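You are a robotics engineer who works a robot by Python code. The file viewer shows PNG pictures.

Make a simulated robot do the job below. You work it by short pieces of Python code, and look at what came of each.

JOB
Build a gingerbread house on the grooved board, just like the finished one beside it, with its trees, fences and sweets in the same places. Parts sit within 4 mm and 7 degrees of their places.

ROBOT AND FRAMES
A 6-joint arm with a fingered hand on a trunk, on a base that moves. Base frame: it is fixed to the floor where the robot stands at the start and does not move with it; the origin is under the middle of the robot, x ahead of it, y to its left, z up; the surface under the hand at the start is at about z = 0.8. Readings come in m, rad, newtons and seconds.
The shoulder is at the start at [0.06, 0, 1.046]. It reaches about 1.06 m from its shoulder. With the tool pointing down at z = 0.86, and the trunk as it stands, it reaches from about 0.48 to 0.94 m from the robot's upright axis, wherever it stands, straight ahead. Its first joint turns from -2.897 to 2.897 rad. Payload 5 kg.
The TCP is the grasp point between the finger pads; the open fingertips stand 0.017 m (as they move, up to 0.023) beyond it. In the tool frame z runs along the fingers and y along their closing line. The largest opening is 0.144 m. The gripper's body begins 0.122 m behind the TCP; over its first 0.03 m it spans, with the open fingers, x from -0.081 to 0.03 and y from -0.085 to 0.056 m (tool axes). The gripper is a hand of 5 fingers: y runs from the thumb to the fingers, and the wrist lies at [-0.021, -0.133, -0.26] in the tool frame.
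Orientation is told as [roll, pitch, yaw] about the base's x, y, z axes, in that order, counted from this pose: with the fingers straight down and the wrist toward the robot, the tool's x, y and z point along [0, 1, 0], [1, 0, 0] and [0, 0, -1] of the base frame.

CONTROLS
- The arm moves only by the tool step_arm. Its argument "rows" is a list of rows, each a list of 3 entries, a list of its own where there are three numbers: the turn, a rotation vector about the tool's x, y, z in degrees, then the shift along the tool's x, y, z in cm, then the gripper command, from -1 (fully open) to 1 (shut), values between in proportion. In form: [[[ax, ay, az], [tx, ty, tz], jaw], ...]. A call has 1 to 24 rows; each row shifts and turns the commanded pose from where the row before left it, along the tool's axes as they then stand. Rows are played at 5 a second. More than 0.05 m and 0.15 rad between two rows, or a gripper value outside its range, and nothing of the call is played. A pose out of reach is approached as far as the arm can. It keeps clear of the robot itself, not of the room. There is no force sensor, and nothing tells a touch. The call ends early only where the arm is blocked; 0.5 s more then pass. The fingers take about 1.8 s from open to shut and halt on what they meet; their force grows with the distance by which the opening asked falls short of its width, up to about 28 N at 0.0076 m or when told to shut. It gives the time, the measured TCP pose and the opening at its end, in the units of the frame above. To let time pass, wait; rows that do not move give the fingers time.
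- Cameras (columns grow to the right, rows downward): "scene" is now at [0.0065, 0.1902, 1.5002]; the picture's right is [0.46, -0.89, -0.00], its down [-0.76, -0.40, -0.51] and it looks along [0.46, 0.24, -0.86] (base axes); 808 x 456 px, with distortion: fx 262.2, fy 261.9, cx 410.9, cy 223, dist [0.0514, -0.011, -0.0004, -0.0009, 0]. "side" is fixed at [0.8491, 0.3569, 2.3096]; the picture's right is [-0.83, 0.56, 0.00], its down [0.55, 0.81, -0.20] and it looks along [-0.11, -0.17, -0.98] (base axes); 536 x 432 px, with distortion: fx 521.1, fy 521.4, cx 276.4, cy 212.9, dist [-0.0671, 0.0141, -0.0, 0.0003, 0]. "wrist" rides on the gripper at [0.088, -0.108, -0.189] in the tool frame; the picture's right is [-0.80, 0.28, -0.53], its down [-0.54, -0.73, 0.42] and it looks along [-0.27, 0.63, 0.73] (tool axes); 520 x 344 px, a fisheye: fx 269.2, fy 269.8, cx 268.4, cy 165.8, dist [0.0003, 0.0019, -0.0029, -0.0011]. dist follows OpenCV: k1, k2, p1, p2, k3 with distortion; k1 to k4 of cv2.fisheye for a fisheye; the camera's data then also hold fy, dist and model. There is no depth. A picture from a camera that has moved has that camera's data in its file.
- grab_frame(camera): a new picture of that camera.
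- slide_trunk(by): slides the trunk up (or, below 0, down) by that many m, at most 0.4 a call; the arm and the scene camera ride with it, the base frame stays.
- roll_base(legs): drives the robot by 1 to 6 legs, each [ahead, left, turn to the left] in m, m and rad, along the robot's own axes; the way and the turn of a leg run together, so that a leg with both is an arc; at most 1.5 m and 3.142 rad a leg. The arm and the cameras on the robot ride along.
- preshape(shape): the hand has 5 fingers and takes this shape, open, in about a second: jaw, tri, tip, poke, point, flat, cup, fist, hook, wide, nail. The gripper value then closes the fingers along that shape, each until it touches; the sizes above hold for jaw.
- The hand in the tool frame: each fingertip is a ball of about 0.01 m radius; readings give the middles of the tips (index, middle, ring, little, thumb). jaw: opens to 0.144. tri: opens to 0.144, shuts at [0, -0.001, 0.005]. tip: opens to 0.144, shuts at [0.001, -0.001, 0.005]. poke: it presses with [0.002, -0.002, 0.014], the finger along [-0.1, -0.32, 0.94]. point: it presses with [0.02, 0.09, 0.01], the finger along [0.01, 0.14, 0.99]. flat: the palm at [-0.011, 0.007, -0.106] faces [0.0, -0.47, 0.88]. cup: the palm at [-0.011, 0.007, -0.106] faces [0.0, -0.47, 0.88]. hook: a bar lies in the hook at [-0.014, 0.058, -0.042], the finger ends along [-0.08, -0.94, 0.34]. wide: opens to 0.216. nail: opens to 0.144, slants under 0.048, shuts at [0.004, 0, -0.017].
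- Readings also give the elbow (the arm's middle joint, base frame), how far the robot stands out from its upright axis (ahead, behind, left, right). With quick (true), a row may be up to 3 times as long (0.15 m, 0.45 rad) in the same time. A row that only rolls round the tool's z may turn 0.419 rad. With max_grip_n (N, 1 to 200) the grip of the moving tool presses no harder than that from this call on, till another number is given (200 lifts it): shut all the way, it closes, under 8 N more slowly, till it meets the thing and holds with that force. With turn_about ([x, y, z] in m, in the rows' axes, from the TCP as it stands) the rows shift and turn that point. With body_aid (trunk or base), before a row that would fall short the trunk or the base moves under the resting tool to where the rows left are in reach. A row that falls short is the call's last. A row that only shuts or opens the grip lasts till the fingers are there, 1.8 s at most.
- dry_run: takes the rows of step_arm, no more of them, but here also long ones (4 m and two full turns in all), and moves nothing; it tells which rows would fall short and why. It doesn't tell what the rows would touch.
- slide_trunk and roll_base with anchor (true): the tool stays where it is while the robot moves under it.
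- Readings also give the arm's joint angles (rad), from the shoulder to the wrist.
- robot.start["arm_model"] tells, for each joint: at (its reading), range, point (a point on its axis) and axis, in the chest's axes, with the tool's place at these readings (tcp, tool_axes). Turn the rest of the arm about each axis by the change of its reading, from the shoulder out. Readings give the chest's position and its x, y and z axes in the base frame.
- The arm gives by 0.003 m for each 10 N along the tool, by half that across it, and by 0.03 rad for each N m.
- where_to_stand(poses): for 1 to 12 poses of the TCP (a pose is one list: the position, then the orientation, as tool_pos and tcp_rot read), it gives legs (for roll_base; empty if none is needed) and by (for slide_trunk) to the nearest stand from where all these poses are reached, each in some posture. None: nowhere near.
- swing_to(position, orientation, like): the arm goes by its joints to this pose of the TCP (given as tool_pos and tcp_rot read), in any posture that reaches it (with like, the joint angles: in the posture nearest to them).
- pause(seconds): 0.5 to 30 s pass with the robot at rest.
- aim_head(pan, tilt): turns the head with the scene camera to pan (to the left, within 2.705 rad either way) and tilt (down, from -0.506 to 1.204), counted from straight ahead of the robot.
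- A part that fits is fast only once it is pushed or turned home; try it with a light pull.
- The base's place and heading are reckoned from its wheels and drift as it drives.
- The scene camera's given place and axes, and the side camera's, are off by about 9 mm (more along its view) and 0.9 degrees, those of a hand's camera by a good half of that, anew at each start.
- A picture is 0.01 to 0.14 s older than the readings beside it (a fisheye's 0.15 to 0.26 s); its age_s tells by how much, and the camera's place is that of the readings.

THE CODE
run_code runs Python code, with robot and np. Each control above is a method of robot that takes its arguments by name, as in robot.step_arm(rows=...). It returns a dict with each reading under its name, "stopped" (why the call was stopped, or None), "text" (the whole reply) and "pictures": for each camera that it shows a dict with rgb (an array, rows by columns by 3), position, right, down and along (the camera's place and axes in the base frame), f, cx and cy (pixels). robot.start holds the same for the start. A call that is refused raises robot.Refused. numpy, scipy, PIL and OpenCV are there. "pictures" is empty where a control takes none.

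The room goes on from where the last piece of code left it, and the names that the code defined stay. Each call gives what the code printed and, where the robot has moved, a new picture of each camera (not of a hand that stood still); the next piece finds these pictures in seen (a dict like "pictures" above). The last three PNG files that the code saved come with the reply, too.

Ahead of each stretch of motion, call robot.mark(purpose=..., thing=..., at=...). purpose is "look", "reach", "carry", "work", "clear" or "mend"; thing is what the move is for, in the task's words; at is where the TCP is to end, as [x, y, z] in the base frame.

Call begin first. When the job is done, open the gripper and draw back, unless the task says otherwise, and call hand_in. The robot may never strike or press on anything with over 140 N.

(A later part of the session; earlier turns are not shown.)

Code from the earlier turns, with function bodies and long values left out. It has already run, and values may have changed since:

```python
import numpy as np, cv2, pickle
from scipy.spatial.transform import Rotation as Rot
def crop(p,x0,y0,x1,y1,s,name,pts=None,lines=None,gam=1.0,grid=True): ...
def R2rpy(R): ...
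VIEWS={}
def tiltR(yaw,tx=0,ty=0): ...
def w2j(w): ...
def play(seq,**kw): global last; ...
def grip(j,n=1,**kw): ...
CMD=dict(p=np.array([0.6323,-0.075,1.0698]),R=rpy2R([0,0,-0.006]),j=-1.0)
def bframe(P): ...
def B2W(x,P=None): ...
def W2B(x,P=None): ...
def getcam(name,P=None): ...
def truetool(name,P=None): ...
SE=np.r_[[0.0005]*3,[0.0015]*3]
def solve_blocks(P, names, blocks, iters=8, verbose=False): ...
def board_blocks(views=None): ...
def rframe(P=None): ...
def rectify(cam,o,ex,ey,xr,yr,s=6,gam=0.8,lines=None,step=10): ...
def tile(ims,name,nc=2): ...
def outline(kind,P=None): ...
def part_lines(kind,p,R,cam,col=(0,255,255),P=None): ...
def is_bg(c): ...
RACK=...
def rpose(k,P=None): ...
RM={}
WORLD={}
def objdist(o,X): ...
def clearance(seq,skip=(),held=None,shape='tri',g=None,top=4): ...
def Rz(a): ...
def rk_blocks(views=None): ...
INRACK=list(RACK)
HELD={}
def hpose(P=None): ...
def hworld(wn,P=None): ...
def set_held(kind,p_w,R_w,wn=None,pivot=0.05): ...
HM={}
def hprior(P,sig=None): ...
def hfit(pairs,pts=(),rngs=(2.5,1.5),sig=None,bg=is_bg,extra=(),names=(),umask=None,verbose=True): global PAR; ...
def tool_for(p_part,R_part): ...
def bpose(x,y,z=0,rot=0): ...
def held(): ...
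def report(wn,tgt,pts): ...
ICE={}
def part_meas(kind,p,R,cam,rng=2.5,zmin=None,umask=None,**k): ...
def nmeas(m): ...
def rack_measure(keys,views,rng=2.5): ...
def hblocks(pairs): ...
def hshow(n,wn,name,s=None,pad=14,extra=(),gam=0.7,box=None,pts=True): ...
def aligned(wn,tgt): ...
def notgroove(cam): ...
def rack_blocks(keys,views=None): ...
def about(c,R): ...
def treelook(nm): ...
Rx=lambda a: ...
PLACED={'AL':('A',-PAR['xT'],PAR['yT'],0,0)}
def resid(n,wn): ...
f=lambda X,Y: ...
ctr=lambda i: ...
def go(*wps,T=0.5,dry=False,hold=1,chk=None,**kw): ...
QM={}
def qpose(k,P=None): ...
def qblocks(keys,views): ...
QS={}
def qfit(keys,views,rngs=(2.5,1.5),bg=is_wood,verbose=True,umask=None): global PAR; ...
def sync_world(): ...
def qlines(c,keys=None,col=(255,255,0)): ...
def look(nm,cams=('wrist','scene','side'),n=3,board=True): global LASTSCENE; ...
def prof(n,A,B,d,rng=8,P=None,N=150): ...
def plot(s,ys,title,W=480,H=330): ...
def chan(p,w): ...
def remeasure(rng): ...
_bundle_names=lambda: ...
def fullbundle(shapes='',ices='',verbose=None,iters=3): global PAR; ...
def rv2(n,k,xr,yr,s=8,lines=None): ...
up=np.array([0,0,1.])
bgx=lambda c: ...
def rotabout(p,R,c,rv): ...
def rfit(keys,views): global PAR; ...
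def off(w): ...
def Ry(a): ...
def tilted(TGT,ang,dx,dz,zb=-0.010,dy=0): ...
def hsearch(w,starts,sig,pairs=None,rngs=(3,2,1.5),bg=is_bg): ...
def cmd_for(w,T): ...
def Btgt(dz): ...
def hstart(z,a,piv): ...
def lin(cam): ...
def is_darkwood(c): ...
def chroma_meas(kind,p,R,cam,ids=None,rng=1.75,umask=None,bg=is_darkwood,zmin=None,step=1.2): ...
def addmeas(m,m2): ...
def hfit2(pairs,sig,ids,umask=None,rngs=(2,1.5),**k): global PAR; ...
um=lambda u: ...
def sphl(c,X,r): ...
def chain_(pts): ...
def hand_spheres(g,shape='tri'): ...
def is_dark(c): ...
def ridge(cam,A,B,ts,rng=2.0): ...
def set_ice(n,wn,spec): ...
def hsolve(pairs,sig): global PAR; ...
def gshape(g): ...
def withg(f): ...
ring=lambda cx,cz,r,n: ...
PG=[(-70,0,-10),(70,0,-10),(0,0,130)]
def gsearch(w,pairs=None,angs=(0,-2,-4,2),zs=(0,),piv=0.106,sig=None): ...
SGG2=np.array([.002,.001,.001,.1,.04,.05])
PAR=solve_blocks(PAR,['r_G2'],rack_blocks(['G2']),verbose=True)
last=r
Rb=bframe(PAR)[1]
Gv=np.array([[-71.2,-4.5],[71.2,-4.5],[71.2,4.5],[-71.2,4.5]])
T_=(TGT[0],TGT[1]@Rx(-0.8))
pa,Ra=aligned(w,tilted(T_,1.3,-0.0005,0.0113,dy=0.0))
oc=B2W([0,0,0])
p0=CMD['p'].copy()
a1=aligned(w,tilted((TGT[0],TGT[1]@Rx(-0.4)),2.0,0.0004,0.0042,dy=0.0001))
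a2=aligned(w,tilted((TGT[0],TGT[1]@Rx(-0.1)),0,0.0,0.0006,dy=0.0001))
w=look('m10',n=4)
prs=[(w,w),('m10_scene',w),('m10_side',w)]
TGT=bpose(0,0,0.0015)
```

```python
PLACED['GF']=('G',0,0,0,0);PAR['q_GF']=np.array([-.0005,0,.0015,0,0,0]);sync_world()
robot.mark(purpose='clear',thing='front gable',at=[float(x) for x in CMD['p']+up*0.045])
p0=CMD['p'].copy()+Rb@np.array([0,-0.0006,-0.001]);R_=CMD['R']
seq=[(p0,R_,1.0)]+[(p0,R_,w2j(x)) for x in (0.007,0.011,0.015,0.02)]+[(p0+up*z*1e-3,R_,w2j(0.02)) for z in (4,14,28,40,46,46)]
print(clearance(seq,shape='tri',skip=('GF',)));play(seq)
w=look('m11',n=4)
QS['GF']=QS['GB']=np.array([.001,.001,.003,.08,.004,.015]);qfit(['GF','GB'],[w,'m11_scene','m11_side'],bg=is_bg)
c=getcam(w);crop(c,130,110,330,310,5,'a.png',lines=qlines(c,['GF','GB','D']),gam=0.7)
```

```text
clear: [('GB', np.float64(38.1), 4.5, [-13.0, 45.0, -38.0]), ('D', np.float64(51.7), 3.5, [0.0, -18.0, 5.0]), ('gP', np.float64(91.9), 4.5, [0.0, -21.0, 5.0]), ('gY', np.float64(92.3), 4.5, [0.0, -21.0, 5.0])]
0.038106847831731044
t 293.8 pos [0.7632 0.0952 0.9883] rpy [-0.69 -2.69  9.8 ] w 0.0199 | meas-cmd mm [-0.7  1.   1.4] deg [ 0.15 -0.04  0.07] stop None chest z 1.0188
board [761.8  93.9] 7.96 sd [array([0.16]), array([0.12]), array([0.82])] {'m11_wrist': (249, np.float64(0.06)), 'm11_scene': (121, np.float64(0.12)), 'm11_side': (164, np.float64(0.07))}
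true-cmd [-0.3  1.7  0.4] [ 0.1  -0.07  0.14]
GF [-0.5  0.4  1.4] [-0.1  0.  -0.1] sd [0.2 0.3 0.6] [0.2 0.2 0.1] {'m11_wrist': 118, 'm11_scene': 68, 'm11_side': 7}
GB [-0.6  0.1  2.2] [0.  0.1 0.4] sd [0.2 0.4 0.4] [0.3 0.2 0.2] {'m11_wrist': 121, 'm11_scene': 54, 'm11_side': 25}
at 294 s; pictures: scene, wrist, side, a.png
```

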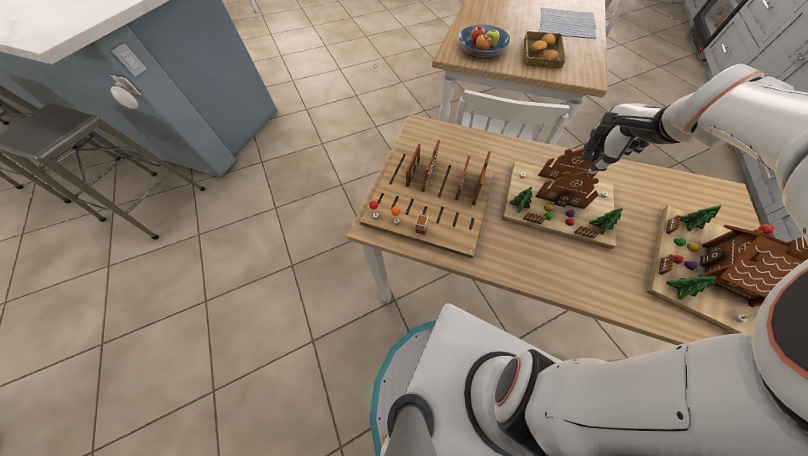

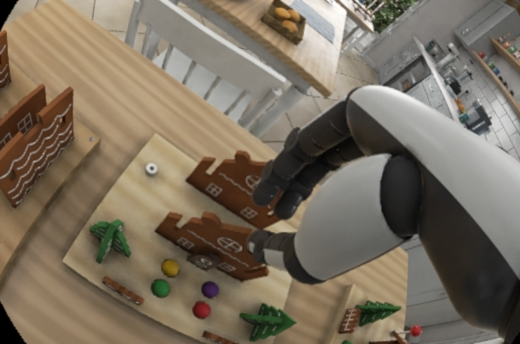

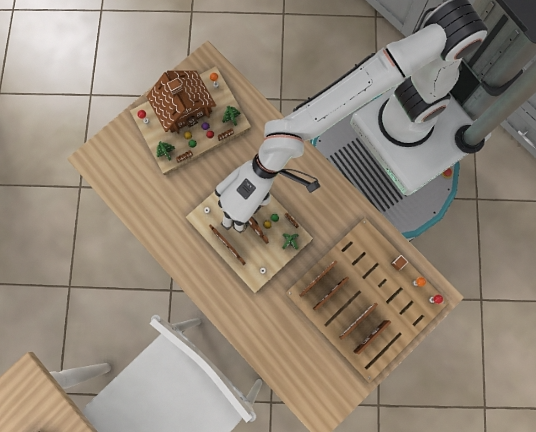

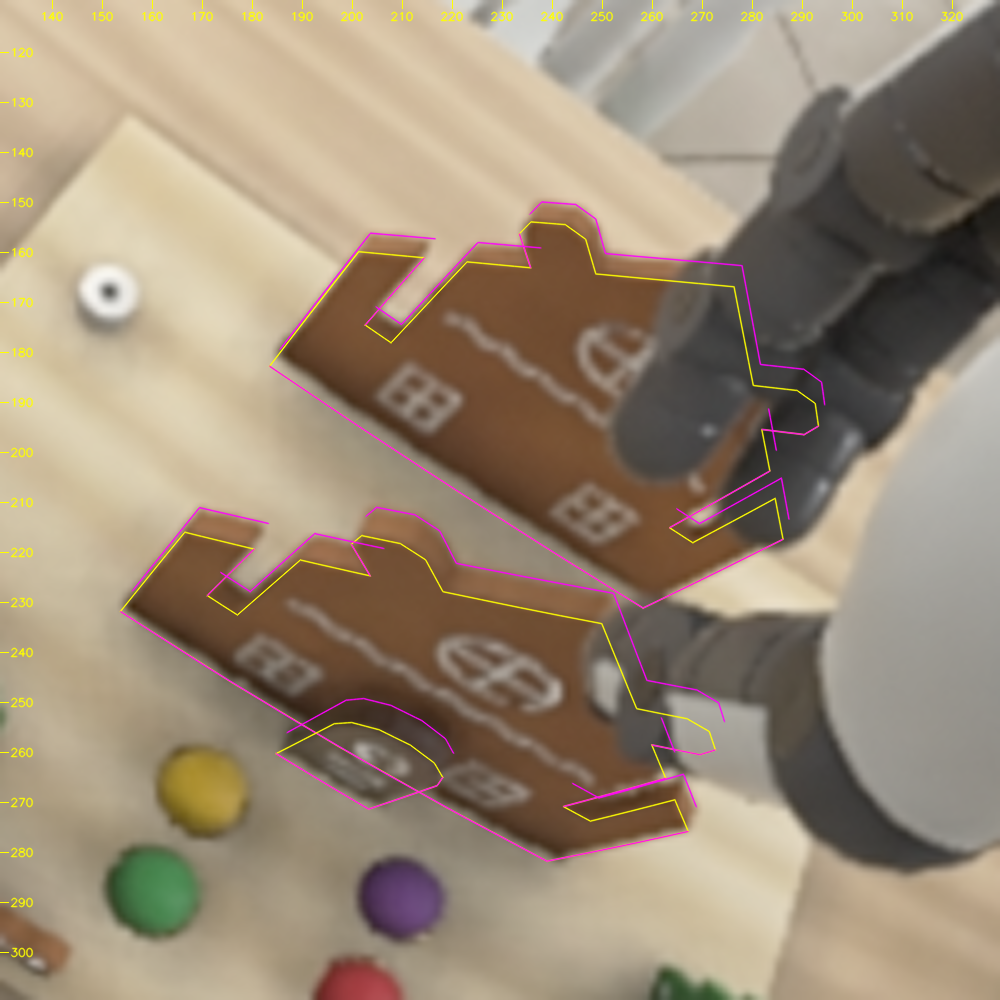

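```python
print(PAR['sh_S']*1000,PAR['sh_Rf']*1000)
def sshape(g):
    x1,x2,zs,W,H=g;return np.array([(x1,-.01),(x1,zs),(x2,zs),(x2,-.01),(W,-.01),(W,H)]).ravel()
PAR['s']=np.array([41.2,49.3,28,62,66.5])*1e-3;S0=PAR['s'].copy()
sv_=['k1_wrist','k2_wrist','k3_wrist','m0_wrist','m1_wrist','m2_wrist','m11_scene','m11_side','m11_wrist','m4_wrist','k7_scene','k7_side','h2_wrist','h6_wrist','h8_wrist','h0_wrist','t0_wrist']
for rng in (2.5,1.5):
    rack_measure(['S1','S2'],sv_,rng)
    B=[(d+['s'],(lambda f:lambda P:f({**P,'sh_S':sshape(P['s'])}))(f),fs) if fs is not None else (d,f,fs) for d,f,fs in rack_blocks(['S1','S2'])]
    B+=[(['s'],lambda P:(P['s']-S0)/0.003,None)]+[(['r_'+k],lambda P,k=k:P['r_'+k][[2,4]]/[1e-5,1e-4],None) for k in ('S1','S2')]
    PAR=solve_blocks(PAR,['s','r_S1','r_S2'],B,verbose=rng<2);PAR['sh_S']=sshape(PAR['s'])
sync_world()
import io,contextlib
def clr(p,R,w_,shape='tri',skip=(),held_=None):
    S=hand_spheres(max(0.0125,w_/2+0.011),shape);X=S[:,:3]@R.T+p;best=(9,)
    for k,o in WORLD.items():
        if k in skip: continue
        d=objdist(o,X)-S[:,3];a=np.argmin(d)
        if d[a]<best[0]: best=(d[a],k,(S[a,:3]*1000).round().astype(int).tolist())
    return round(best[0]*1000,1),best[1],best[2]
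def tool_on(pp,Rp,x,z,tx=0,ty=0,y=0.001):
    # Rp: part frame with +y toward the fingers; tips at (x,z) of the part
    R=Rp@np.diag([-1,1,-1.])@Rot.from_euler('yx',[ty,tx],degrees=True).as_matrix()
    return pp+Rp@np.array([x,y,z])-R@np.array([0,0,0.005]),R
for k,flip in (('S1',180),('S1',0),('S2',0)):
    p,R=rpose(k);R=R@Rz(flip)
    for tx in (-6,-3,0,3,6): print(k,flip,tx,[clr(*tool_on(p,R,0,z,tx),0.016,skip=(k,)) for z in (0.052,0.056)])
for nm,sx,rot in (('R',1,-90),('L',-1,90)):
    p,R=bpose(sx*0.0521-0.0005,0.045,0.010,rot)
    for ty in (-10,0,10,20):
        print(nm,ty,[(x,clr(*tool_on(p,R,x*1e-3,0.055,0,ty),0.014)) for x in (-12,-6,0,6)])
```

```text
[41.2311 -9.9997 41.1622 28.2465 49.3482 28.1741 48.7578 -9.9964 61.5799 -9.9989 61.841  66.6646] [ 64.1516 -10.0004  64.4717  99.6269  13.6853  99.3456  13.8418  85.0958]
  s [41.55 49.49 28.33 61.83 66.72] +- [0.24 0.22 0.42 0.06 0.07]
  r_S1 [-0.57  0.19  0.    0.47 -0.    0.29] +- [0.06 0.13 0.01 2.09 0.1  1.19]
  r_S2 [-0.94  0.6  -0.   -4.7   0.   -0.52] +- [0.14 0.16 0.01 2.38 0.1  1.19]
S1 180 -6 [(np.float64(-2.0), 'R1', [-13, 48, -45]), (np.float64(-0.5), 'R1', [-13, 44, -38])]
S1 180 -3 [(np.float64(-5.6), 'R1', [-13, 48, -45]), (np.float64(-3.4), 'R1', [-13, 44, -38])]
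S1 180 0 [(np.float64(-9.1), 'R1', [-13, 48, -45]), (np.float64(-5.8), 'R1', [-13, 44, -38])]
S1 180 3 [(np.float64(-11.3), 'R1', [-13, 48, -45]), (np.float64(-8.2), 'R1', [-13, 48, -45])]
S1 180 6 [(np.float64(-11.3), 'R1', [-13, 48, -45]), (np.float64(-10.8), 'R1', [-13, 48, -45])]
S1 0 -6 [(np.float64(-7.4), 'R1', [0, -42, -35]), (np.float64(-5.2), 'R1', [0, -42, -35])]
S1 0 -3 [(np.float64(-4.7), 'R1', [0, -42, -35]), (np.float64(-2.2), 'R1', [0, -42, -35])]
S1 0 0 [(np.float64(-1.8), 'R1', [0, -42, -35]), (np.float64(0.8), 'R1', [0, -38, -26])]
S1 0 3 [(np.float64(1.2), 'R1', [0, -42, -35]), (np.float64(2.9), 'R1', [0, -38, -26])]
S1 0 6 [(np.float64(4.2), 'R1', [0, -38, -26]), (np.float64(5.1), 'R1', [0, -38, -26])]
S2 0 -6 [(np.float64(-1.4), 'R2', [0, -46, -44]), (np.float64(0.0), 'R2', [0, -42, -35])]
S2 0 -3 [(np.float64(1.2), 'R2', [0, -42, -35]), (np.float64(2.9), 'R2', [0, -42, -35])]
S2 0 0 [(np.float64(3.9), 'R2', [0, -42, -35]), (np.float64(5.5), 'R2', [0, -46, -44])]
S2 0 3 [(np.float64(6.7), 'R2', [0, -42, -35]), (np.float64(8.0), 'R2', [0, -46, -44])]
S2 0 6 [(np.float64(9.5), 'R2', [0, -46, -44]), (np.float64(10.8), 'R2', [0, -46, -44])]
R -10 [(-12, (np.float64(-2.9), 'GB', [0, -53, -75])), (-6, (np.float64(2.6), 'GB', [0, -53, -75])), (0, (np.float64(8.4), 'GB', [0, -53, -75])), (6, (np.float64(9.6), 'GF', [-37, -3, -57]))]
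R 0 [(-12, (np.float64(8.2), 'GB', [12, 16, 5])), (-6, (np.float64(6.6), 'GF', [-37, -3, -57])), (0, (np.float64(4.0), 'GF', [-37, -3, -57])), (6, (np.float64(3.4), 'GF', [-37, -3, -57]))]
R 10 [(-12, (np.float64(-0.1), 'GF', [-37, -3, -57])), (-6, (np.float64(-1.8), 'GF', [-37, -3, -57])), (0, (np.float64(-1.8), 'GF', [-37, -3, -57])), (6, (np.float64(-0.4), 'GF', [-37, -3, -57]))]
R 20 [(-12, (np.float64(-6.8), 'GF', [-36, -14, -70])), (-6, (np.float64(-4.1), 'GF', [-37, -3, -57])), (0, (np.float64(-5.6), 'GF', [0, -53, -75])), (6, (np.float64(-11.1), 'GF', [0, -53, -75]))]
L -10 [(-12, (np.float64(-2.8), 'GF', [0, -53, -75])), (-6, (np.float64(2.6), 'GF', [0, -53, -75])), (0, (np.float64(8.3), 'GF', [0, -53, -75])), (6, (np.float64(9.1), 'GB', [-37, -3, -57]))]
L 0 [(-12, (np.float64(7.4), 'GF', [12, 16, 5])), (-6, (np.float64(6.1), 'GB', [-37, -3, -57])), (0, (np.float64(3.5), 'GB', [-37, -3, -57])), (6, (np.float64(2.9), 'GB', [-37, -3, -57]))]
L 10 [(-12, (np.float64(-0.5), 'GB', [-37, -3, -57])), (-6, (np.float64(-2.3), 'GB', [-37, -3, -57])), (0, (np.float64(-2.3), 'GB', [-37, -3, -57])), (6, (np.float64(-0.8), 'GB', [-37, -3, -57]))]
L 20 [(-12, (np.float64(-7.5), 'GB', [-36, -14, -70])), (-6, (np.float64(-4.5), 'GB', [-36, -14, -70])), (0, (np.float64(-5.6), 'GB', [0, -53, -75])), (6, (np.float64(-11.2), 'GB', [0, -53, -75]))]
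at 294 s; pictures: none, as the robot has not moved
```

```python
p,R=bpose(0.0521-0.0005,0.045,0.010,90)
for ty in (-25,-20,-15,-10):
    print('R thumb out',ty,[(x,)+clr(*tool_on(p,R,x*1e-3,0.056,-3,ty),0.014)[:3] for x in (-12,-6,0,6)])
p,R=bpose(-0.0521-0.0005,0.045,0.010,90)
for ty in (-15,-10,-5):
    print('L thumb in',ty,[(x,)+clr(*tool_on(p,R,x*1e-3,0.056,-3,ty),0.014)[:3] for x in (-3,0,3,6,9)])
for k in ('S1','S2'):
    p,R=rpose(k)
    for ty in (-20,-10): print(k,ty,[(tx,)+clr(*tool_on(p,R,0.003,0.055,tx,ty,y=0.002),0.016,skip=(k,)) for tx in (0,3,6)])
```

```text
R thumb out -25 [(-12, np.float64(-12.0), 'GF', [12, 43, -45]), (-6, np.float64(-12.2), 'GF', [14, 42, -58]), (0, np.float64(-10.0), 'GF', [14, 42, -58]), (6, np.float64(-6.2), 'GF', [15, 40, -70])]
R thumb out -20 [(-12, np.float64(-12.2), 'GF', [14, 42, -58]), (-6, np.float64(-11.4), 'GF', [14, 42, -58]), (0, np.float64(-5.4), 'GF', [14, 42, -58]), (6, np.float64(-1.2), 'GF', [15, 40, -70])]
R thumb out -15 [(-12, np.float64(-10.8), 'GF', [14, 42, -58]), (-6, np.float64(-6.3), 'GF', [14, 42, -58]), (0, np.float64(-0.4), 'GF', [14, 42, -58]), (6, np.float64(4.7), 'GF', [15, 40, -70])]
R thumb out -10 [(-12, np.float64(-6.5), 'GF', [14, 42, -58]), (-6, np.float64(-1.0), 'GF', [14, 42, -58]), (0, np.float64(4.8), 'GF', [14, 42, -58]), (6, np.float64(3.8), 'GB', [-41, 21, -56])]
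L thumb in -15 [(-3, np.float64(-1.7), 'GF', [0, -53, -75]), (0, np.float64(1.1), 'GF', [0, -53, -75]), (3, np.float64(4.0), 'GF', [0, -53, -75]), (6, np.float64(6.9), 'GF', [0, -54, -81]), (9, np.float64(9.6), 'GF', [0, -54, -81])]
L thumb in -10 [(-3, np.float64(5.2), 'GF', [0, -53, -75]), (0, np.float64(8.0), 'GF', [0, -53, -75]), (3, np.float64(9.2), 'GB', [-37, -3, -57]), (6, np.float64(7.6), 'GB', [-37, -3, -57]), (9, np.float64(6.2), 'GB', [-37, -3, -57])]
L thumb in -5 [(-3, np.float64(7.9), 'GB', [-37, -3, -57]), (0, np.float64(6.1), 'GB', [-37, -3, -57]), (3, np.float64(4.6), 'GB', [-37, -3, -57]), (6, np.float64(3.6), 'GB', [-37, -3, -57]), (9, np.float64(3.2), 'GB', [-37, -3, -57])]
S1 -20 [(0, np.float64(-7.2), 'R1', [0, -46, -44]), (3, np.float64(-4.3), 'R1', [0, -46, -44]), (6, np.float64(-1.0), 'R1', [0, -46, -44])]
S1 -10 [(0, np.float64(-2.8), 'R1', [0, -46, -44]), (3, np.float64(-0.3), 'R1', [0, -46, -44]), (6, np.float64(2.5), 'R1', [0, -46, -44])]
S2 -20 [(0, np.float64(-0.8), 'R2', [0, -50, -52]), (3, np.float64(3.0), 'R2', [0, -46, -44]), (6, np.float64(6.0), 'R2', [0, -46, -44])]
S2 -10 [(0, np.float64(2.4), 'R2', [0, -50, -52]), (3, np.float64(5.4), 'R2', [0, -46, -44]), (6, np.float64(8.4), 'R2', [0, -46, -44])]
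at 294 s; pictures: none, as the robot has not moved
```

```python
p,R=rpose('S1')
for x in (0.004,0.006,0.008): print(x,[(tx,)+clr(*tool_on(p,R,x,0.0545,tx,-11,y=0.002),0.015,skip=('S1',)) for tx in (3,5,7)])
pg,Rg=tool_on(p,R,0.006,0.0545,6,-11,y=0.002);print(np.degrees(R2rpy(Rg)))
robot.mark(purpose='reach',thing='side wall',at=[float(x) for x in pg])
p0=CMD['p'].copy();Rr=rframe(PAR)[1]
wps=[dict(p=p0+[-0.02,0.07,0.005],R=tiltR(25)),dict(p=pg+up*0.095+Rr[:,1]*0.0,R=Rg,j=w2j(0.016)),dict(p=pg+up*0.04+Rr[:,1]*0.002,v=0.1)]
seq=go(*wps,dry=True,chk=dict(shape='tri'))
```

```text
0.004 [(3, np.float64(-0.3), 'R1', [0, -46, -44]), (5, np.float64(1.5), 'R1', [0, -46, -44]), (7, np.float64(3.4), 'R1', [0, -46, -44])]
0.006 [(3, np.float64(1.0), 'R1', [0, -46, -44]), (5, np.float64(2.7), 'R1', [0, -46, -44]), (7, np.float64(4.5), 'R1', [0, -46, -44])]
0.008 [(3, np.float64(2.5), 'R1', [0, -46, -44]), (5, np.float64(4.1), 'R1', [0, -46, -44]), (7, np.float64(5.7), 'R1', [0, -46, -44])]
[-11.0002   5.9732  98.1935]
clear: [('GF', np.float64(19.4), 0.0, [0.0, -21.0, 5.0]), ('S1', np.float64(19.8), 16.5, [12.0, 17.0, 5.0]), ('R1', np.float64(19.8), 16.5, [0.0, -30.0, -12.0]), ('R2', np.float64(45.3), 17.0, [-13.0, 44.0, -38.0])]
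{'n': 17, 'err': np.float64(0.0), 'sv': np.float64(0.066), 'dq': np.float64(0.13), 'q': array([-0.36,  0.28,  0.  ,  1.78,  0.37,  1.05, -2.08])}
at 294 s; pictures: none, as the robot has not moved
```

```python
go(*wps,hold=2,chk=dict(shape='tri',min=0.01))
w=look('s0',board=False,n=4)
rack_measure(['S1','R1'],[w,'s0_scene'],2);PAR=solve_blocks(PAR,['r_S1','r_R1'],rack_blocks(['S1','R1']),verbose=True);sync_world()
c=getcam(w);crop(c,100,120,460,344,3,'a.png',lines=sum([part_lines(RACK[k][0],*rpose(k),c) for k in ('S1','R1','R2')],[]),gam=0.8);print(last['fingertips'])
c=getcam('s0_scene');p,R=truetool(w);S=hand_spheres(0.019,'tri');X=S[:,:3]@R.T+p;sel=(S[:,1]<-0.012)&(abs(S[:,0])<0.005)&(S[:,2]>-0.1)
tile([crop(c,430,110,510,205,8,None,gam=0.7),crop(c,430,110,510,205,8,None,gam=0.7,lines=sphl(c,X[sel],S[sel,3])+part_lines('Rf',*rpose('R1'),c))],'b.png')
```

```text
clear: [('GF', np.float64(19.4), 0.0, [0.0, -21.0, 5.0]), ('S1', np.float64(19.8), 16.5, [12.0, 17.0, 5.0]), ('R1', np.float64(19.8), 16.5, [0.0, -30.0, -12.0]), ('R2', np.float64(45.3), 17.0, [-13.0, 44.0, -38.0])]
t 297.7 pos [0.6948 0.3909 0.9191] rpy [-10.94   6.25  98.15] w 0.0179 | meas-cmd mm [-1.7  0.5  0.3] deg [-0.28  0.02 -0.05] stop None chest z 1.0185
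true-cmd [-1.5  0.3 -0.3] [-0.28  0.01 -0.08]
  r_S1 [-0.57  0.22  0.06  1.82 -0.41  0.36] +- [0.08 0.14 0.08 2.21 1.62 1.07]
  r_R1 [-0.59 -0.33  0.34  0.26 -0.74 -1.46] +- [0.06 0.09 0.05 0.93 0.87 0.65]
[[0.0118, 0.018, 0.0041], [-0.0138, 0.0182, 0.0057], [-0.0349, -0.0097, -0.079], [-0.0508, -0.0112, -0.0881], [0.0001, -0.0206, 0.0045]]
at 298 s; pictures: scene, wrist, side, a.png, b.png
```

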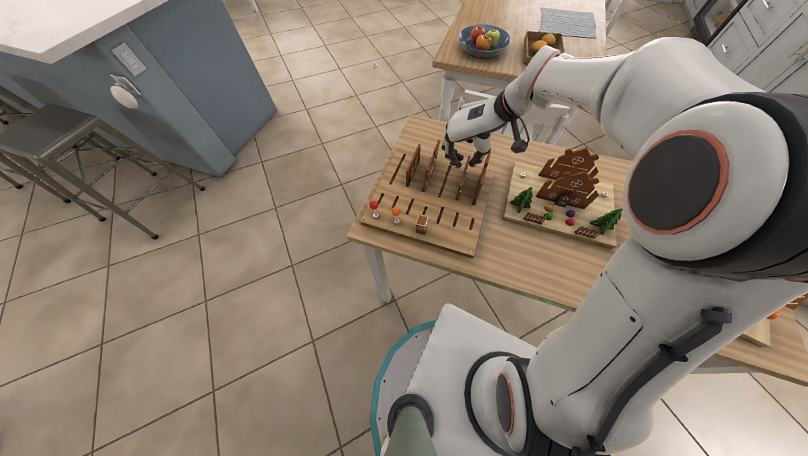

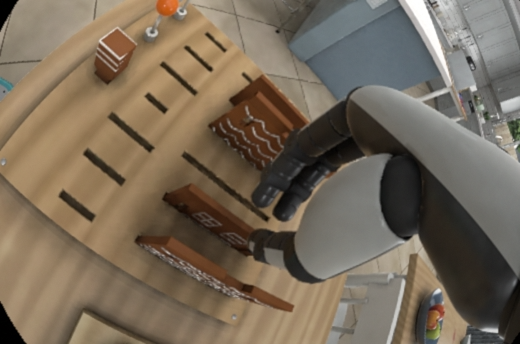

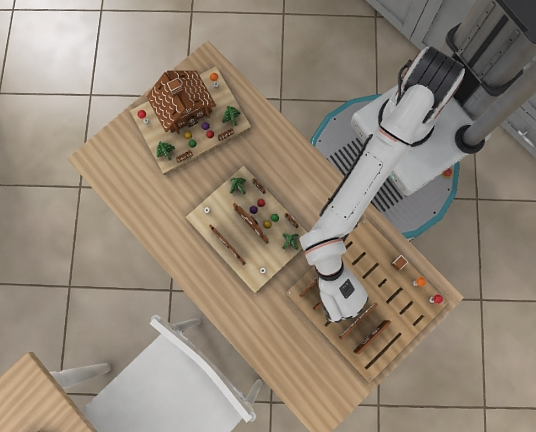

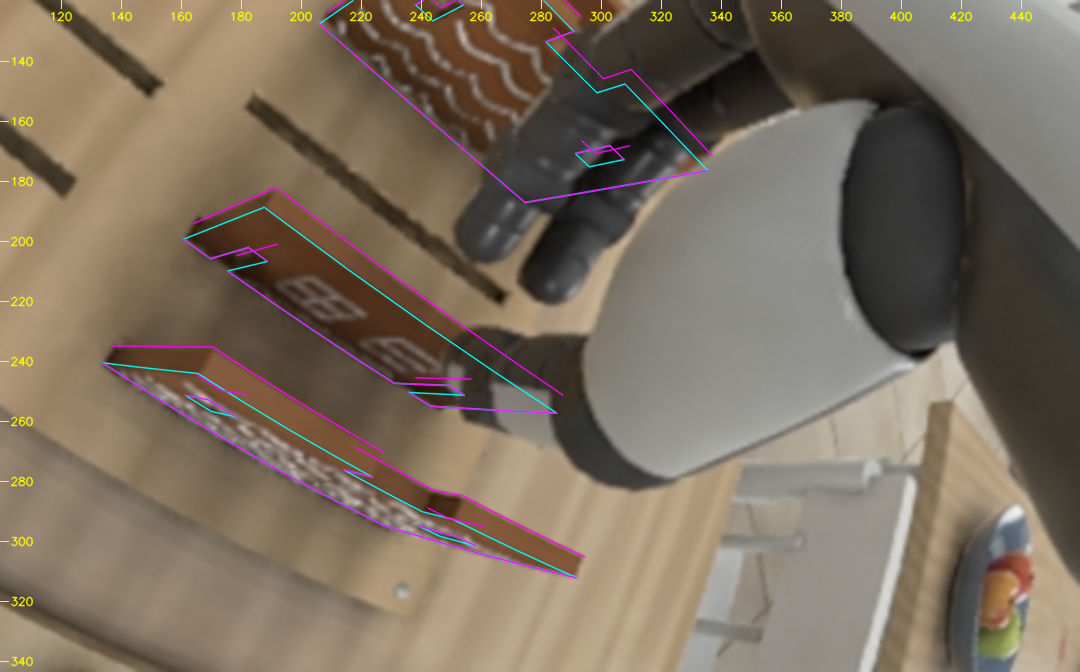

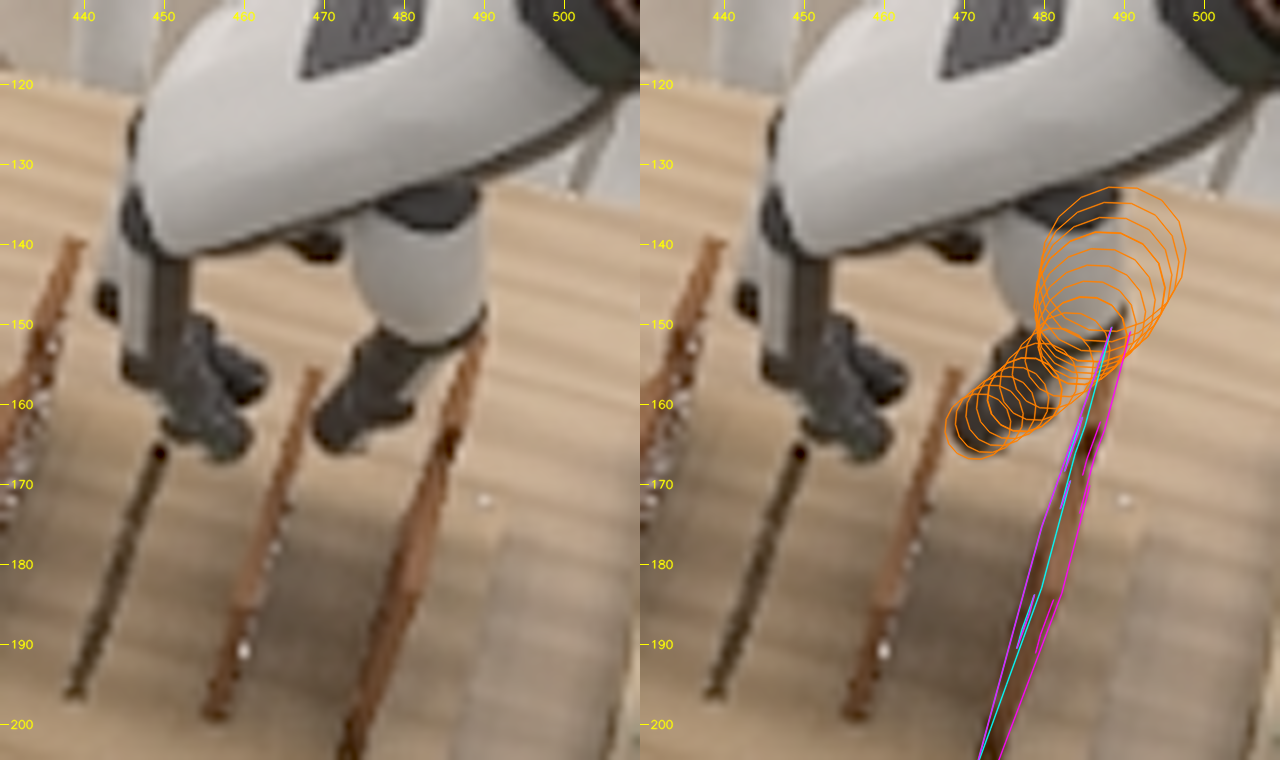

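```python
ICE['S']=lambda P:np.zeros((0,4))
del ICE['S']
pT,RT=rpose('S1');pg,Rg=tool_on(pT,RT,0.006,0.0525,5,-11,y=0.002);pg=pg-off(w)*[1,1,0]
go(dict(p=pg,R=Rg,v=0.06),chk=dict(shape='tri',skip=('S1',),min=-0.003),hold=0)
r=grip(1.0,n=2,max_grip_n=12);print(r['fingertips'])
w=look('s1',cams=('wrist',),board=False)
set_held('S',pT,RT,wn=w,pivot=0.0525);print(hpose()[0])
hfit([(w,w)],sig=np.array([.001,.001,.0003,.06,.01,.02]))
i1=hshow(w,w,None,s=6,box=(160,165,320,285))
INRACK.remove('S1');del WORLD['S1']
TGT=bpose(-0.0526,0.045,0.010,90)
robot.mark(purpose='carry',thing='side wall',at=[float(x) for x in tool_for(*TGT)[0]])
p0=CMD['p'].copy()
go(dict(p=p0+up*0.006,v=0.015),hold=2,T=0.2)
w=look('s2',cams=('wrist',),board=False);SGS=np.array([.002,.001,.004,.15,.04,.05])
hfit([(w,w)],sig=SGS,rngs=(3,2,1.5));tile([i1,hshow(w,w,None,s=6,box=(160,165,320,285))],'a.png',1)
```

```text
clear: [('R1', np.float64(2.6), 6.5, [0.0, -46.0, -44.0]), ('R2', np.float64(31.4), 5.5, [-13.0, 48.0, -45.0]), ('S2', np.float64(97.8), 6.5, [-13.0, 48.0, -45.0]), ('AL', np.float64(125.6), 6.5, [0.0, -46.0, -44.0])]
t 299.4 pos [0.6988 0.3887 0.8773] rpy [-10.89   5.21  98.09] w 0.0179 | meas-cmd mm [0.6 0.7 0.4] deg [-0.33  0.09 -0.12] stop None chest z 1.0184
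t 300.7 pos [0.6986 0.3889 0.8772] rpy [-10.89   5.21  98.09] w 0.0032 | meas-cmd mm [0.4 0.9 0.3] deg [-0.33  0.09 -0.12] stop None chest z 1.0184
[[0.0117, 0.0111, 0.0051], [-0.0118, 0.0106, 0.0047], [-0.035, -0.0096, -0.0822], [-0.0508, -0.0107, -0.0925], [-0.0002, -0.0123, 0.0039]]
true-cmd [ 0.6  0.1 -0. ] [-0.37  0.13 -0.  ]
[0.0177 0.0034 0.055 ]
h [0.2 1.1 0.1] [ 0.2  0.2 -0. ] sd [0.6 1.  0.3] [0.8 0.5 0.9] {'s1_wrist': (14, np.float64(0.13))}
t 301.9 pos [0.698  0.3889 0.8838] rpy [-10.89   5.21  98.09] w 0.0021 | meas-cmd mm [-0.2  0.9  0.9] deg [-0.33  0.09 -0.12] stop None chest z 1.0185
true-cmd [-0.8  0.2 -0.2] [-0.32  0.09 -0.04]
h [-0.3  0.2  0.6] [-1.5 -0.8 -0. ] sd [1.3 0.7 1.8] [0.7 1.2 0.4] {'s2_wrist': (13, np.float64(0.03))}
at 302 s; pictures: scene, wrist, side, a.png
```

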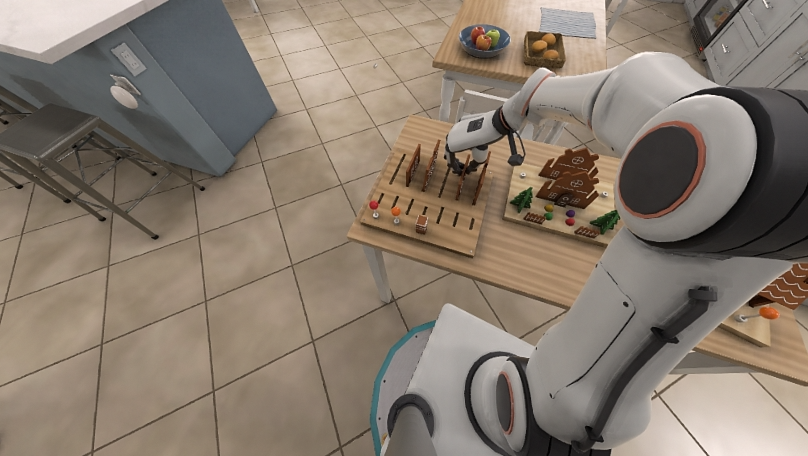

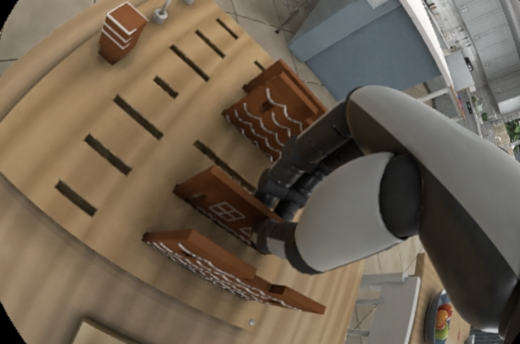

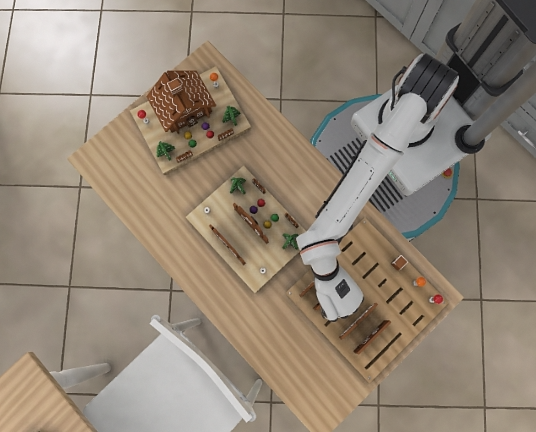

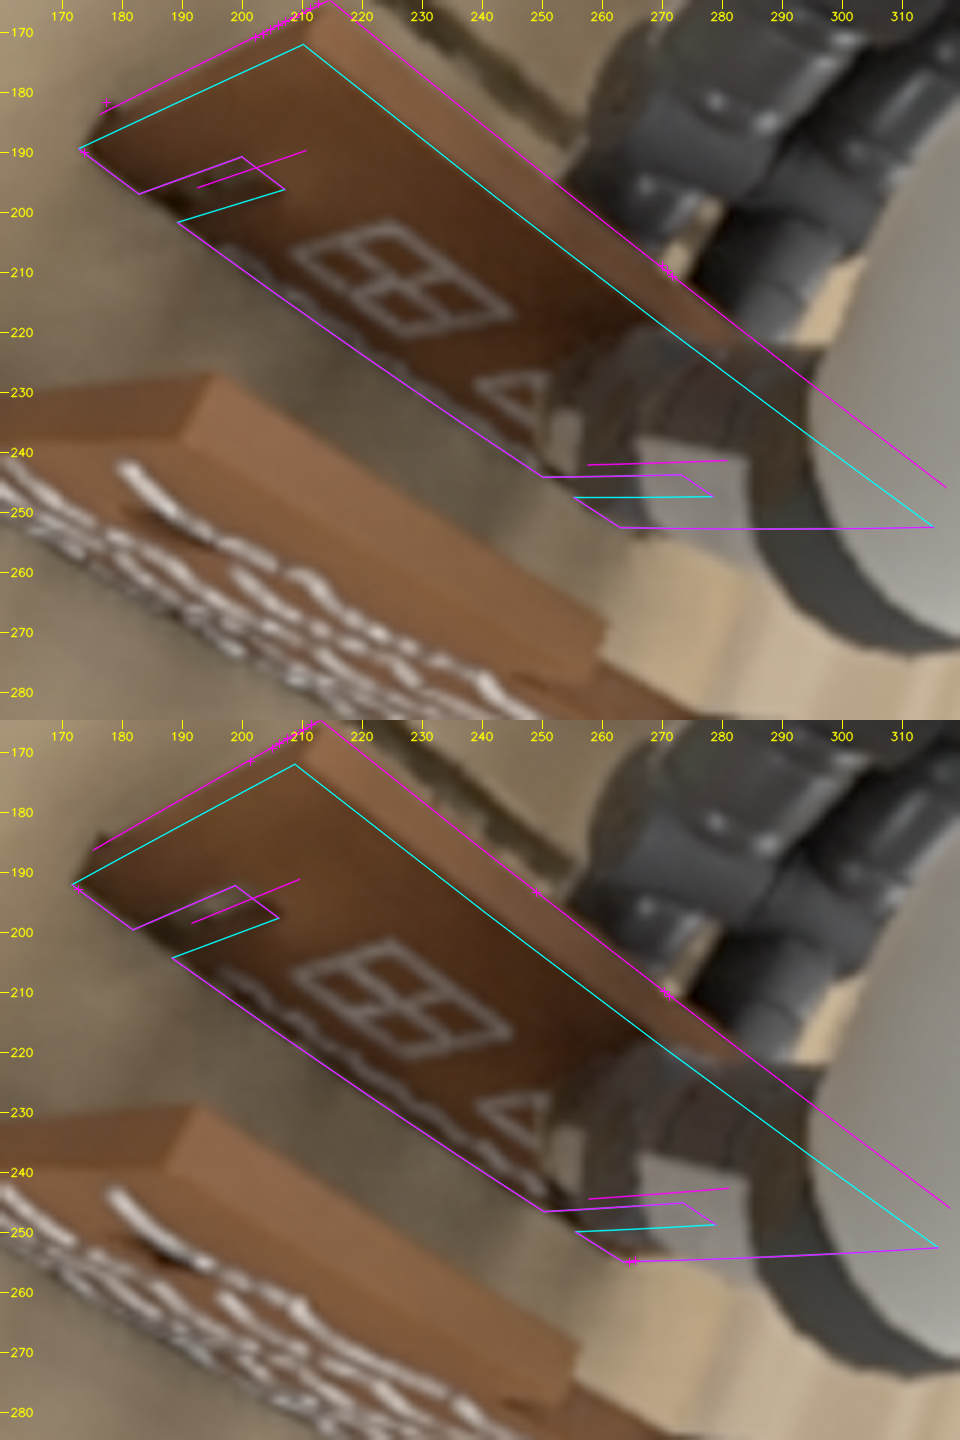

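```python
TGT=bpose(-0.0526,0.045,0.010,90)
ph,Rh=tool_on(TGT[0]+up*0.097-Rb[:,0]*0.018,TGT[1],0.006,0.0525,0,-11,y=0.001)
p0=CMD['p'].copy()
wps=[dict(p=p0+up*0.012,v=0.035),dict(p=p0+up*0.128+Rr[:,1]*0.002,v=0.16,R=Rh),dict(p=ph+up*0.03-Rb[:,0]*0.05,v=0.16),dict(p=ph,v=0.1)]
seq=go(*wps,dry=True,chk=dict(shape='tri',held=held(),top=6))
go(*wps,hold=2,chk=dict(shape='tri',held=held(),min=0.004))
w=look('s3',n=5);prs=[(w,w),('s3_scene',w),('s3_side',w)];print(last['fingertips'])
hsearch(w,[hstart(0,a,0.0525) for a in (-2,-5,-8,-11)],SGS)
PS=[(-62,0,-10),(62,0,-10),(-45,0,28),(45,0,28),(0,0,66)];TGT=bpose(-0.0526,0.045,0.010,90);report(w,TGT,PS)
hshow(w,w,'a.png',pad=25,extra=qlines(getcam(w),['GF','GB']))
hshow('s3_scene',w,'b.png',pad=25,extra=qlines(getcam('s3_scene'),['GF','GB']),pts=False)
```

```text
clear: [('R1', np.float64(6.8), 0.0, [0.0, -44.0, -44.0]), ('GF', np.float64(22.2), 16.5, 'part'), ('GB', np.float64(22.5), 16.5, 'part'), ('R2', np.float64(35.0), 0.0, [-13.0, 45.0, -45.0]), ('BL', np.float64(38.3), 14.0, 'part'), ('AL', np.float64(45.0), 15.0, 'part')]
{'n': 17, 'err': np.float64(0.0), 'sv': np.float64(0.101), 'dq': np.float64(0.07), 'q': array([ 0.1 ,  0.45,  0.  ,  1.4 ,  0.21,  1.62, -2.54])}
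clear: [('R1', np.float64(6.8), 0.0, [0.0, -44.0, -44.0]), ('GF', np.float64(22.2), 16.5, 'part'), ('GB', np.float64(22.5), 16.5, 'part'), ('R2', np.float64(35.0), 0.0, [-13.0, 45.0, -45.0])]
t 305.8 pos [0.8015 0.1703 0.9837] rpy [-10.83   0.11  98.2 ] w 0.002 | meas-cmd mm [ 0.  -1.4 -0.4] deg [-0.14  0.15  0.25] stop None chest z 1.0192
board [761.9  93.8] 7.95 sd [array([0.15]), array([0.16]), array([0.87])] {'s3_wrist': (134, np.float64(0.05)), 's3_scene': (120, np.float64(0.12)), 's3_side': (161, np.float64(0.08))}
true-cmd [ 0.8 -1.6  0.9] [0.11 0.12 0.27]
[[0.0119, 0.0106, 0.0058], [-0.0115, 0.0101, 0.0064], [-0.0342, -0.0066, -0.0927], [-0.0516, -0.0077, -0.0996], [-0.0002, -0.0123, 0.0039]]
64.4 126 [-1.9  0.5  5.9] [-4.  -0.5  1.4]
158.7 186 [ 0.4  1.7 -0.9] [-6.5  0.5 -1.8]
158.7 186 [ 0.4  1.7 -0.9] [-6.5  0.5 -1.8]
156.1 184 [ 0.3  1.6 -0.8] [-6.5  0.5 -1.8]
offsets [[-1.7, 18.2, 97.5], [-1.7, 14.9, 96.4], [-1.3, 18.4, 97.3], [-1.4, 16.0, 96.6], [-1.0, 17.8, 96.9]] rot [-1.   0.5 -1.5]
at 306 s; pictures: scene, wrist, side, a.png, b.png
```

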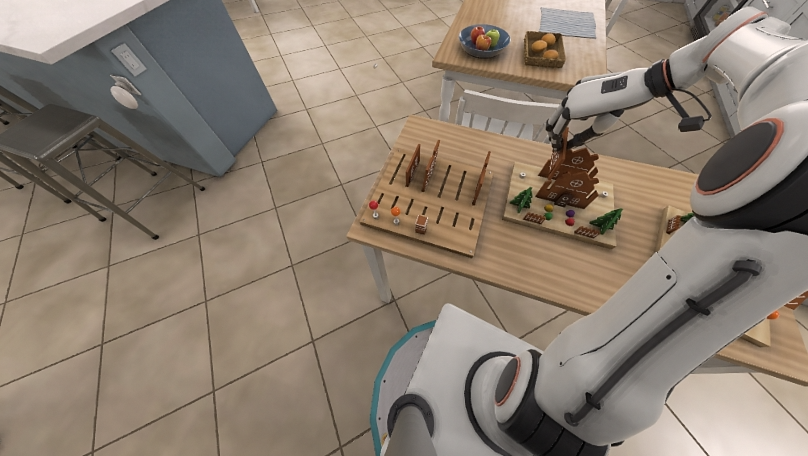

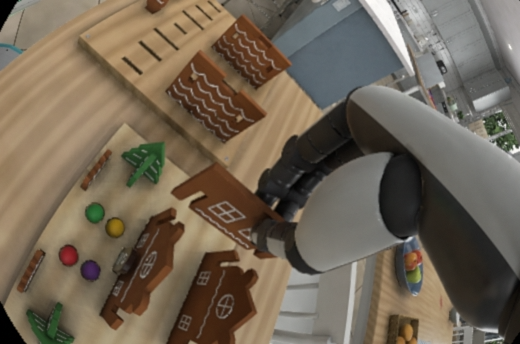

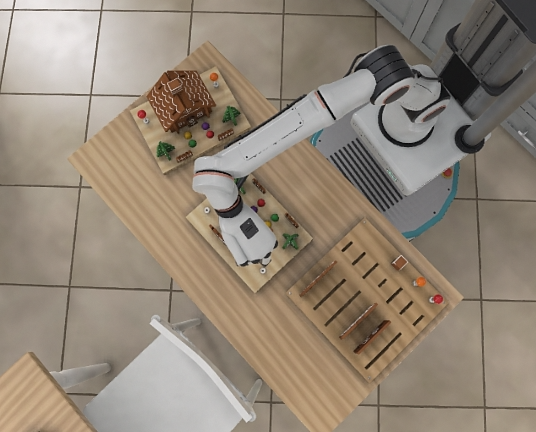

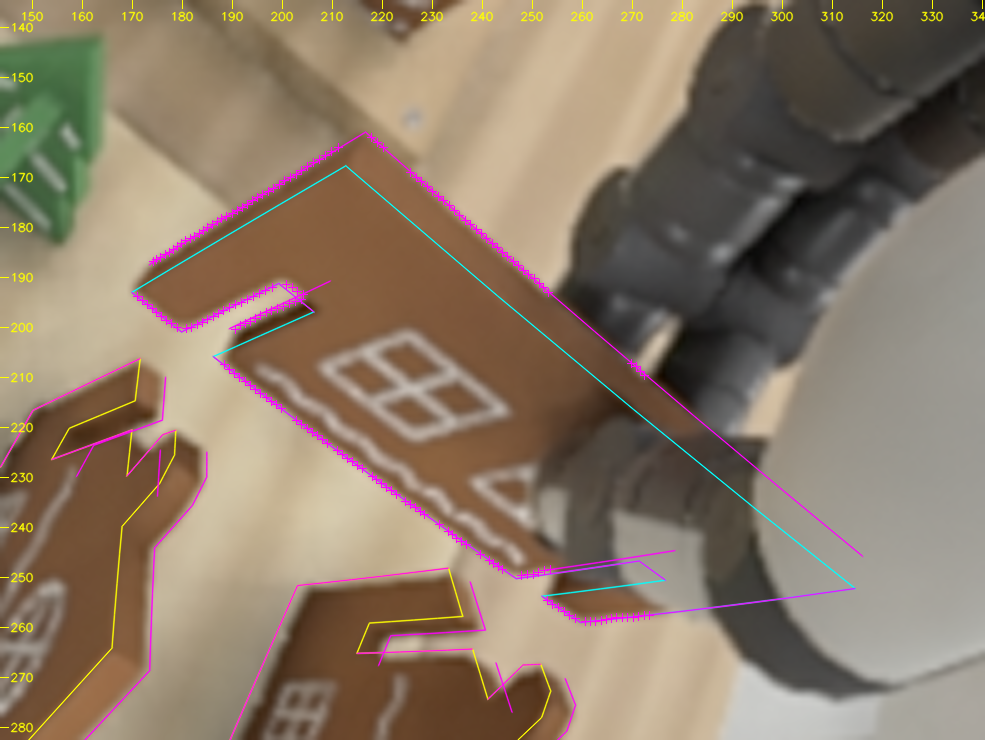

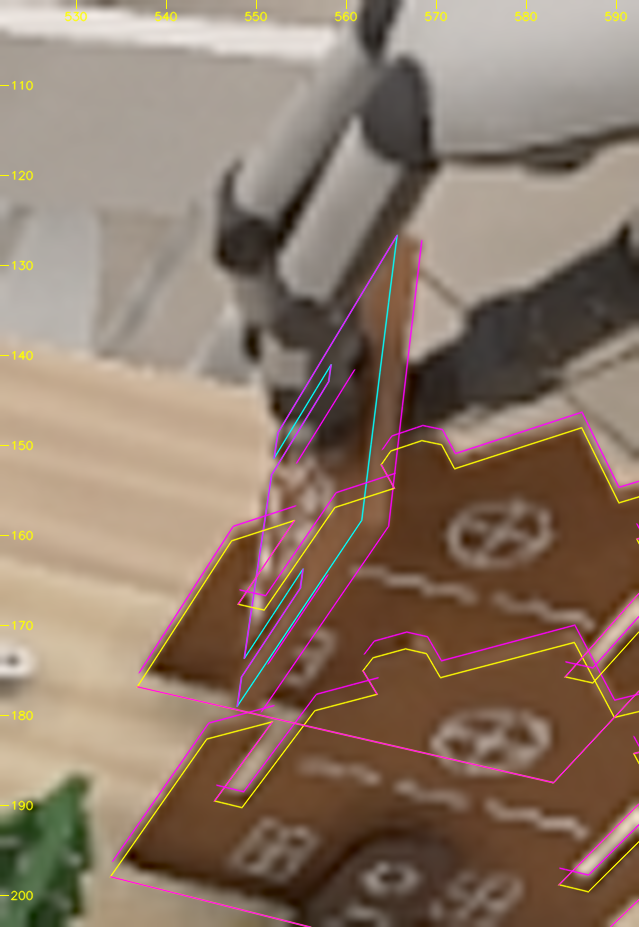

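```python
def sshape(g):
    x1,x2,zs,W,H,ch=g;return np.array([(x1-ch,-.01),(x1,-.01+ch),(x1,zs),(x2,zs),(x2,-.01+ch),(x2+ch,-.01),(W,-.01),(W,H)]).ravel()
PAR['s']=np.array([41.2,49.2,28.3,61.9,66.7,2.0])*1e-3;S0=PAR['s'].copy();PAR['sh_S']=sshape(PAR['s'])
for key in [q for q in RM if q[0] in ('S1','S2')]: del RM[key]
def jfit(nm,keys,hsig,old=(),rngs=(2,1.5),cams=('wrist','scene','side'),extra=(),names=(),wrap=None,umask=None,held_=True):
    global PAR
    w=nm+'_wrist';vs=[nm+'_'+c for c in cams];prs=[(v,w) for v in vs] if held_ else []
    for rng in rngs:
        for n in vs:
            rg=rng if 'wrist' in n else min(rng,1.5);of=2.0 if 'wrist' in n else 1.3
            for k in keys:
                m=part_meas(PLACED[k][0],*qpose(k),getcam(n),rng=rg,zmin=0.003 if PLACED[k][3]==0 else None,off=of,bg=is_bg)
                if nmeas(m)>=4: QM[k,n]=m
                else: QM.pop((k,n),None)
            if held_: HM[n]=part_meas(HELD['kind'],*hworld(w),getcam(n),rng=rg,off=of,bg=is_bg,umask=umask if 'wrist' in n else None)
        es=['e_'+n for n in vs if 'e_'+n in PAR]
        B=board_blocks(vs)+rack_blocks(INRACK,vs)+rk_blocks(vs)+qblocks(keys,vs+list(old))+[([k],lambda P,k=k:P[k]/SE,None) for k in es]
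        if held_: B+=hblocks(prs)+[(['h'],lambda P:hprior(P,hsig),None)]
        if wrap: B=[wrap(b) for b in B]
        PAR=solve_blocks(PAR,es+(['h'] if held_ else [])+['q_'+k for k in keys]+list(names),B+list(extra))
    for k in keys: print(k,(PAR['q_'+k][:3]*1000).round(1),np.degrees(PAR['q_'+k][3:]).round(1),{n:nmeas(m) for (kk,n),m in QM.items() if kk==k and n in vs})
    if held_: print('h',(1000*hprior(PAR,np.ones(6))[:3]).round(1),np.degrees(PAR['h'][3:]).round(1),'sd',solve_blocks.sd['h'][:3].round(1),{n:nmeas(HM[n]) for n in vs})
    p,R=truetool(w);print('true-cmd',((p-VIEWS[w]['cmd']['p'])*1000).round(1),np.degrees(Rot.from_matrix(R@VIEWS[w]['cmd']['R'].T).as_rotvec()).round(2));sync_world()
wrapS=lambda b:(list(b[0])+['s'],(lambda f:lambda P:f({**P,'sh_S':sshape(P['s'])}))(b[1]),b[2]) if 'sh_S' in b[0] else b
SGS2=np.array([.002,.003,.001,.2,.04,.06]);OLD=['m11_wrist','m11_scene','m11_side','k7_wrist']
for it in range(2):
    jfit('s3',['GF','GB'],SGS2,old=OLD,wrap=wrapS,names=['s'],extra=[(['s'],lambda P:(P['s']-S0)/np.array([.001,.001,.001,.0002,.0002,.002]),None)]);PAR['sh_S']=sshape(PAR['s']);print(PAR['s']*1000,solve_blocks.sd['s'])
def Wtgt(sx,dz=0,rot=90):
    pts=[];
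    for k in ('GF','GB'):
        p,R=qpose(k);pts.append(p+R@np.array([sx*0.0521,0,0.065]))
    c=(pts[0]+pts[1])/2;d=pts[1]-pts[0];a=np.degrees(np.arctan2(d[1],d[0]))-np.degrees(PAR['byaw'])
    Wtgt.span=np.linalg.norm(d[:2]);return np.array([c[0],c[1],PAR['bz']+0.010+dz]),bframe(PAR)[1]@Rz(rot+a)
report(w,Wtgt(-1),PS);print('span',Wtgt.span,W2B(Wtgt(-1)[0]))
p,R=hworld(w);tile([rectify(getcam(w),p-R[:,1]*0.0035,R[:,0],R[:,2],(-70,70),(-18,75),s=7,lines=L,step=10) for L in ([],[outline('S')[0]*1000])],'a.png',1)
hshow(w,w,'b.png',box=(90,150,330,344),s=5,extra=qlines(getcam(w),['GF','GB']))
```

```text
GF [-0.6  0.3  1.4] [-0.1 -0.  -0.2] {'s3_wrist': 136, 's3_scene': 63}
GB [-0.5  0.3  1.5] [-0.1  0.1  0. ] {'s3_wrist': 141, 's3_scene': 70, 's3_side': 9}
h [ 0.2  1.5 -0.7] [-6.4  0.6 -1.8] sd [0.2 0.1 0.4] {'s3_wrist': 183, 's3_scene': 20, 's3_side': 0}
true-cmd [ 0.8 -0.8  0.8] [-0.08  0.1   0.27]
[40.8778 49.284  29.809  61.79   66.7037  1.9388] [0.1827 0.1872 0.4418 0.1497 0.1919 0.6081]
GF [-0.6  0.3  1.4] [-0.1 -0.  -0.2] {'s3_wrist': 134, 's3_scene': 63}
GB [-0.5  0.3  1.5] [-0.1  0.1  0. ] {'s3_wrist': 141, 's3_scene': 70, 's3_side': 9}
h [ 0.2  1.5 -0.7] [-6.4  0.6 -1.8] sd [0.2 0.2 0.4] {'s3_wrist': 184, 's3_scene': 17, 's3_side': 0}
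true-cmd [ 0.8 -0.8  0.8] [-0.08  0.1   0.27]
[40.8646 49.2785 29.7014 61.7853 66.6915  1.89  ] [0.1803 0.187  0.4921 0.1497 0.1925 0.6   ]
offsets [[-2.2, 18.5, 97.8], [-2.3, 15.5, 96.5], [-1.8, 18.8, 97.6], [-1.9, 16.7, 96.7], [-1.5, 18.5, 97.2]] rot [-1.1  0.6 -1.4]
span 0.0895107239698836 [-0.0526  0.0453  0.01  ]
at 306 s; pictures: a.png, b.png
```

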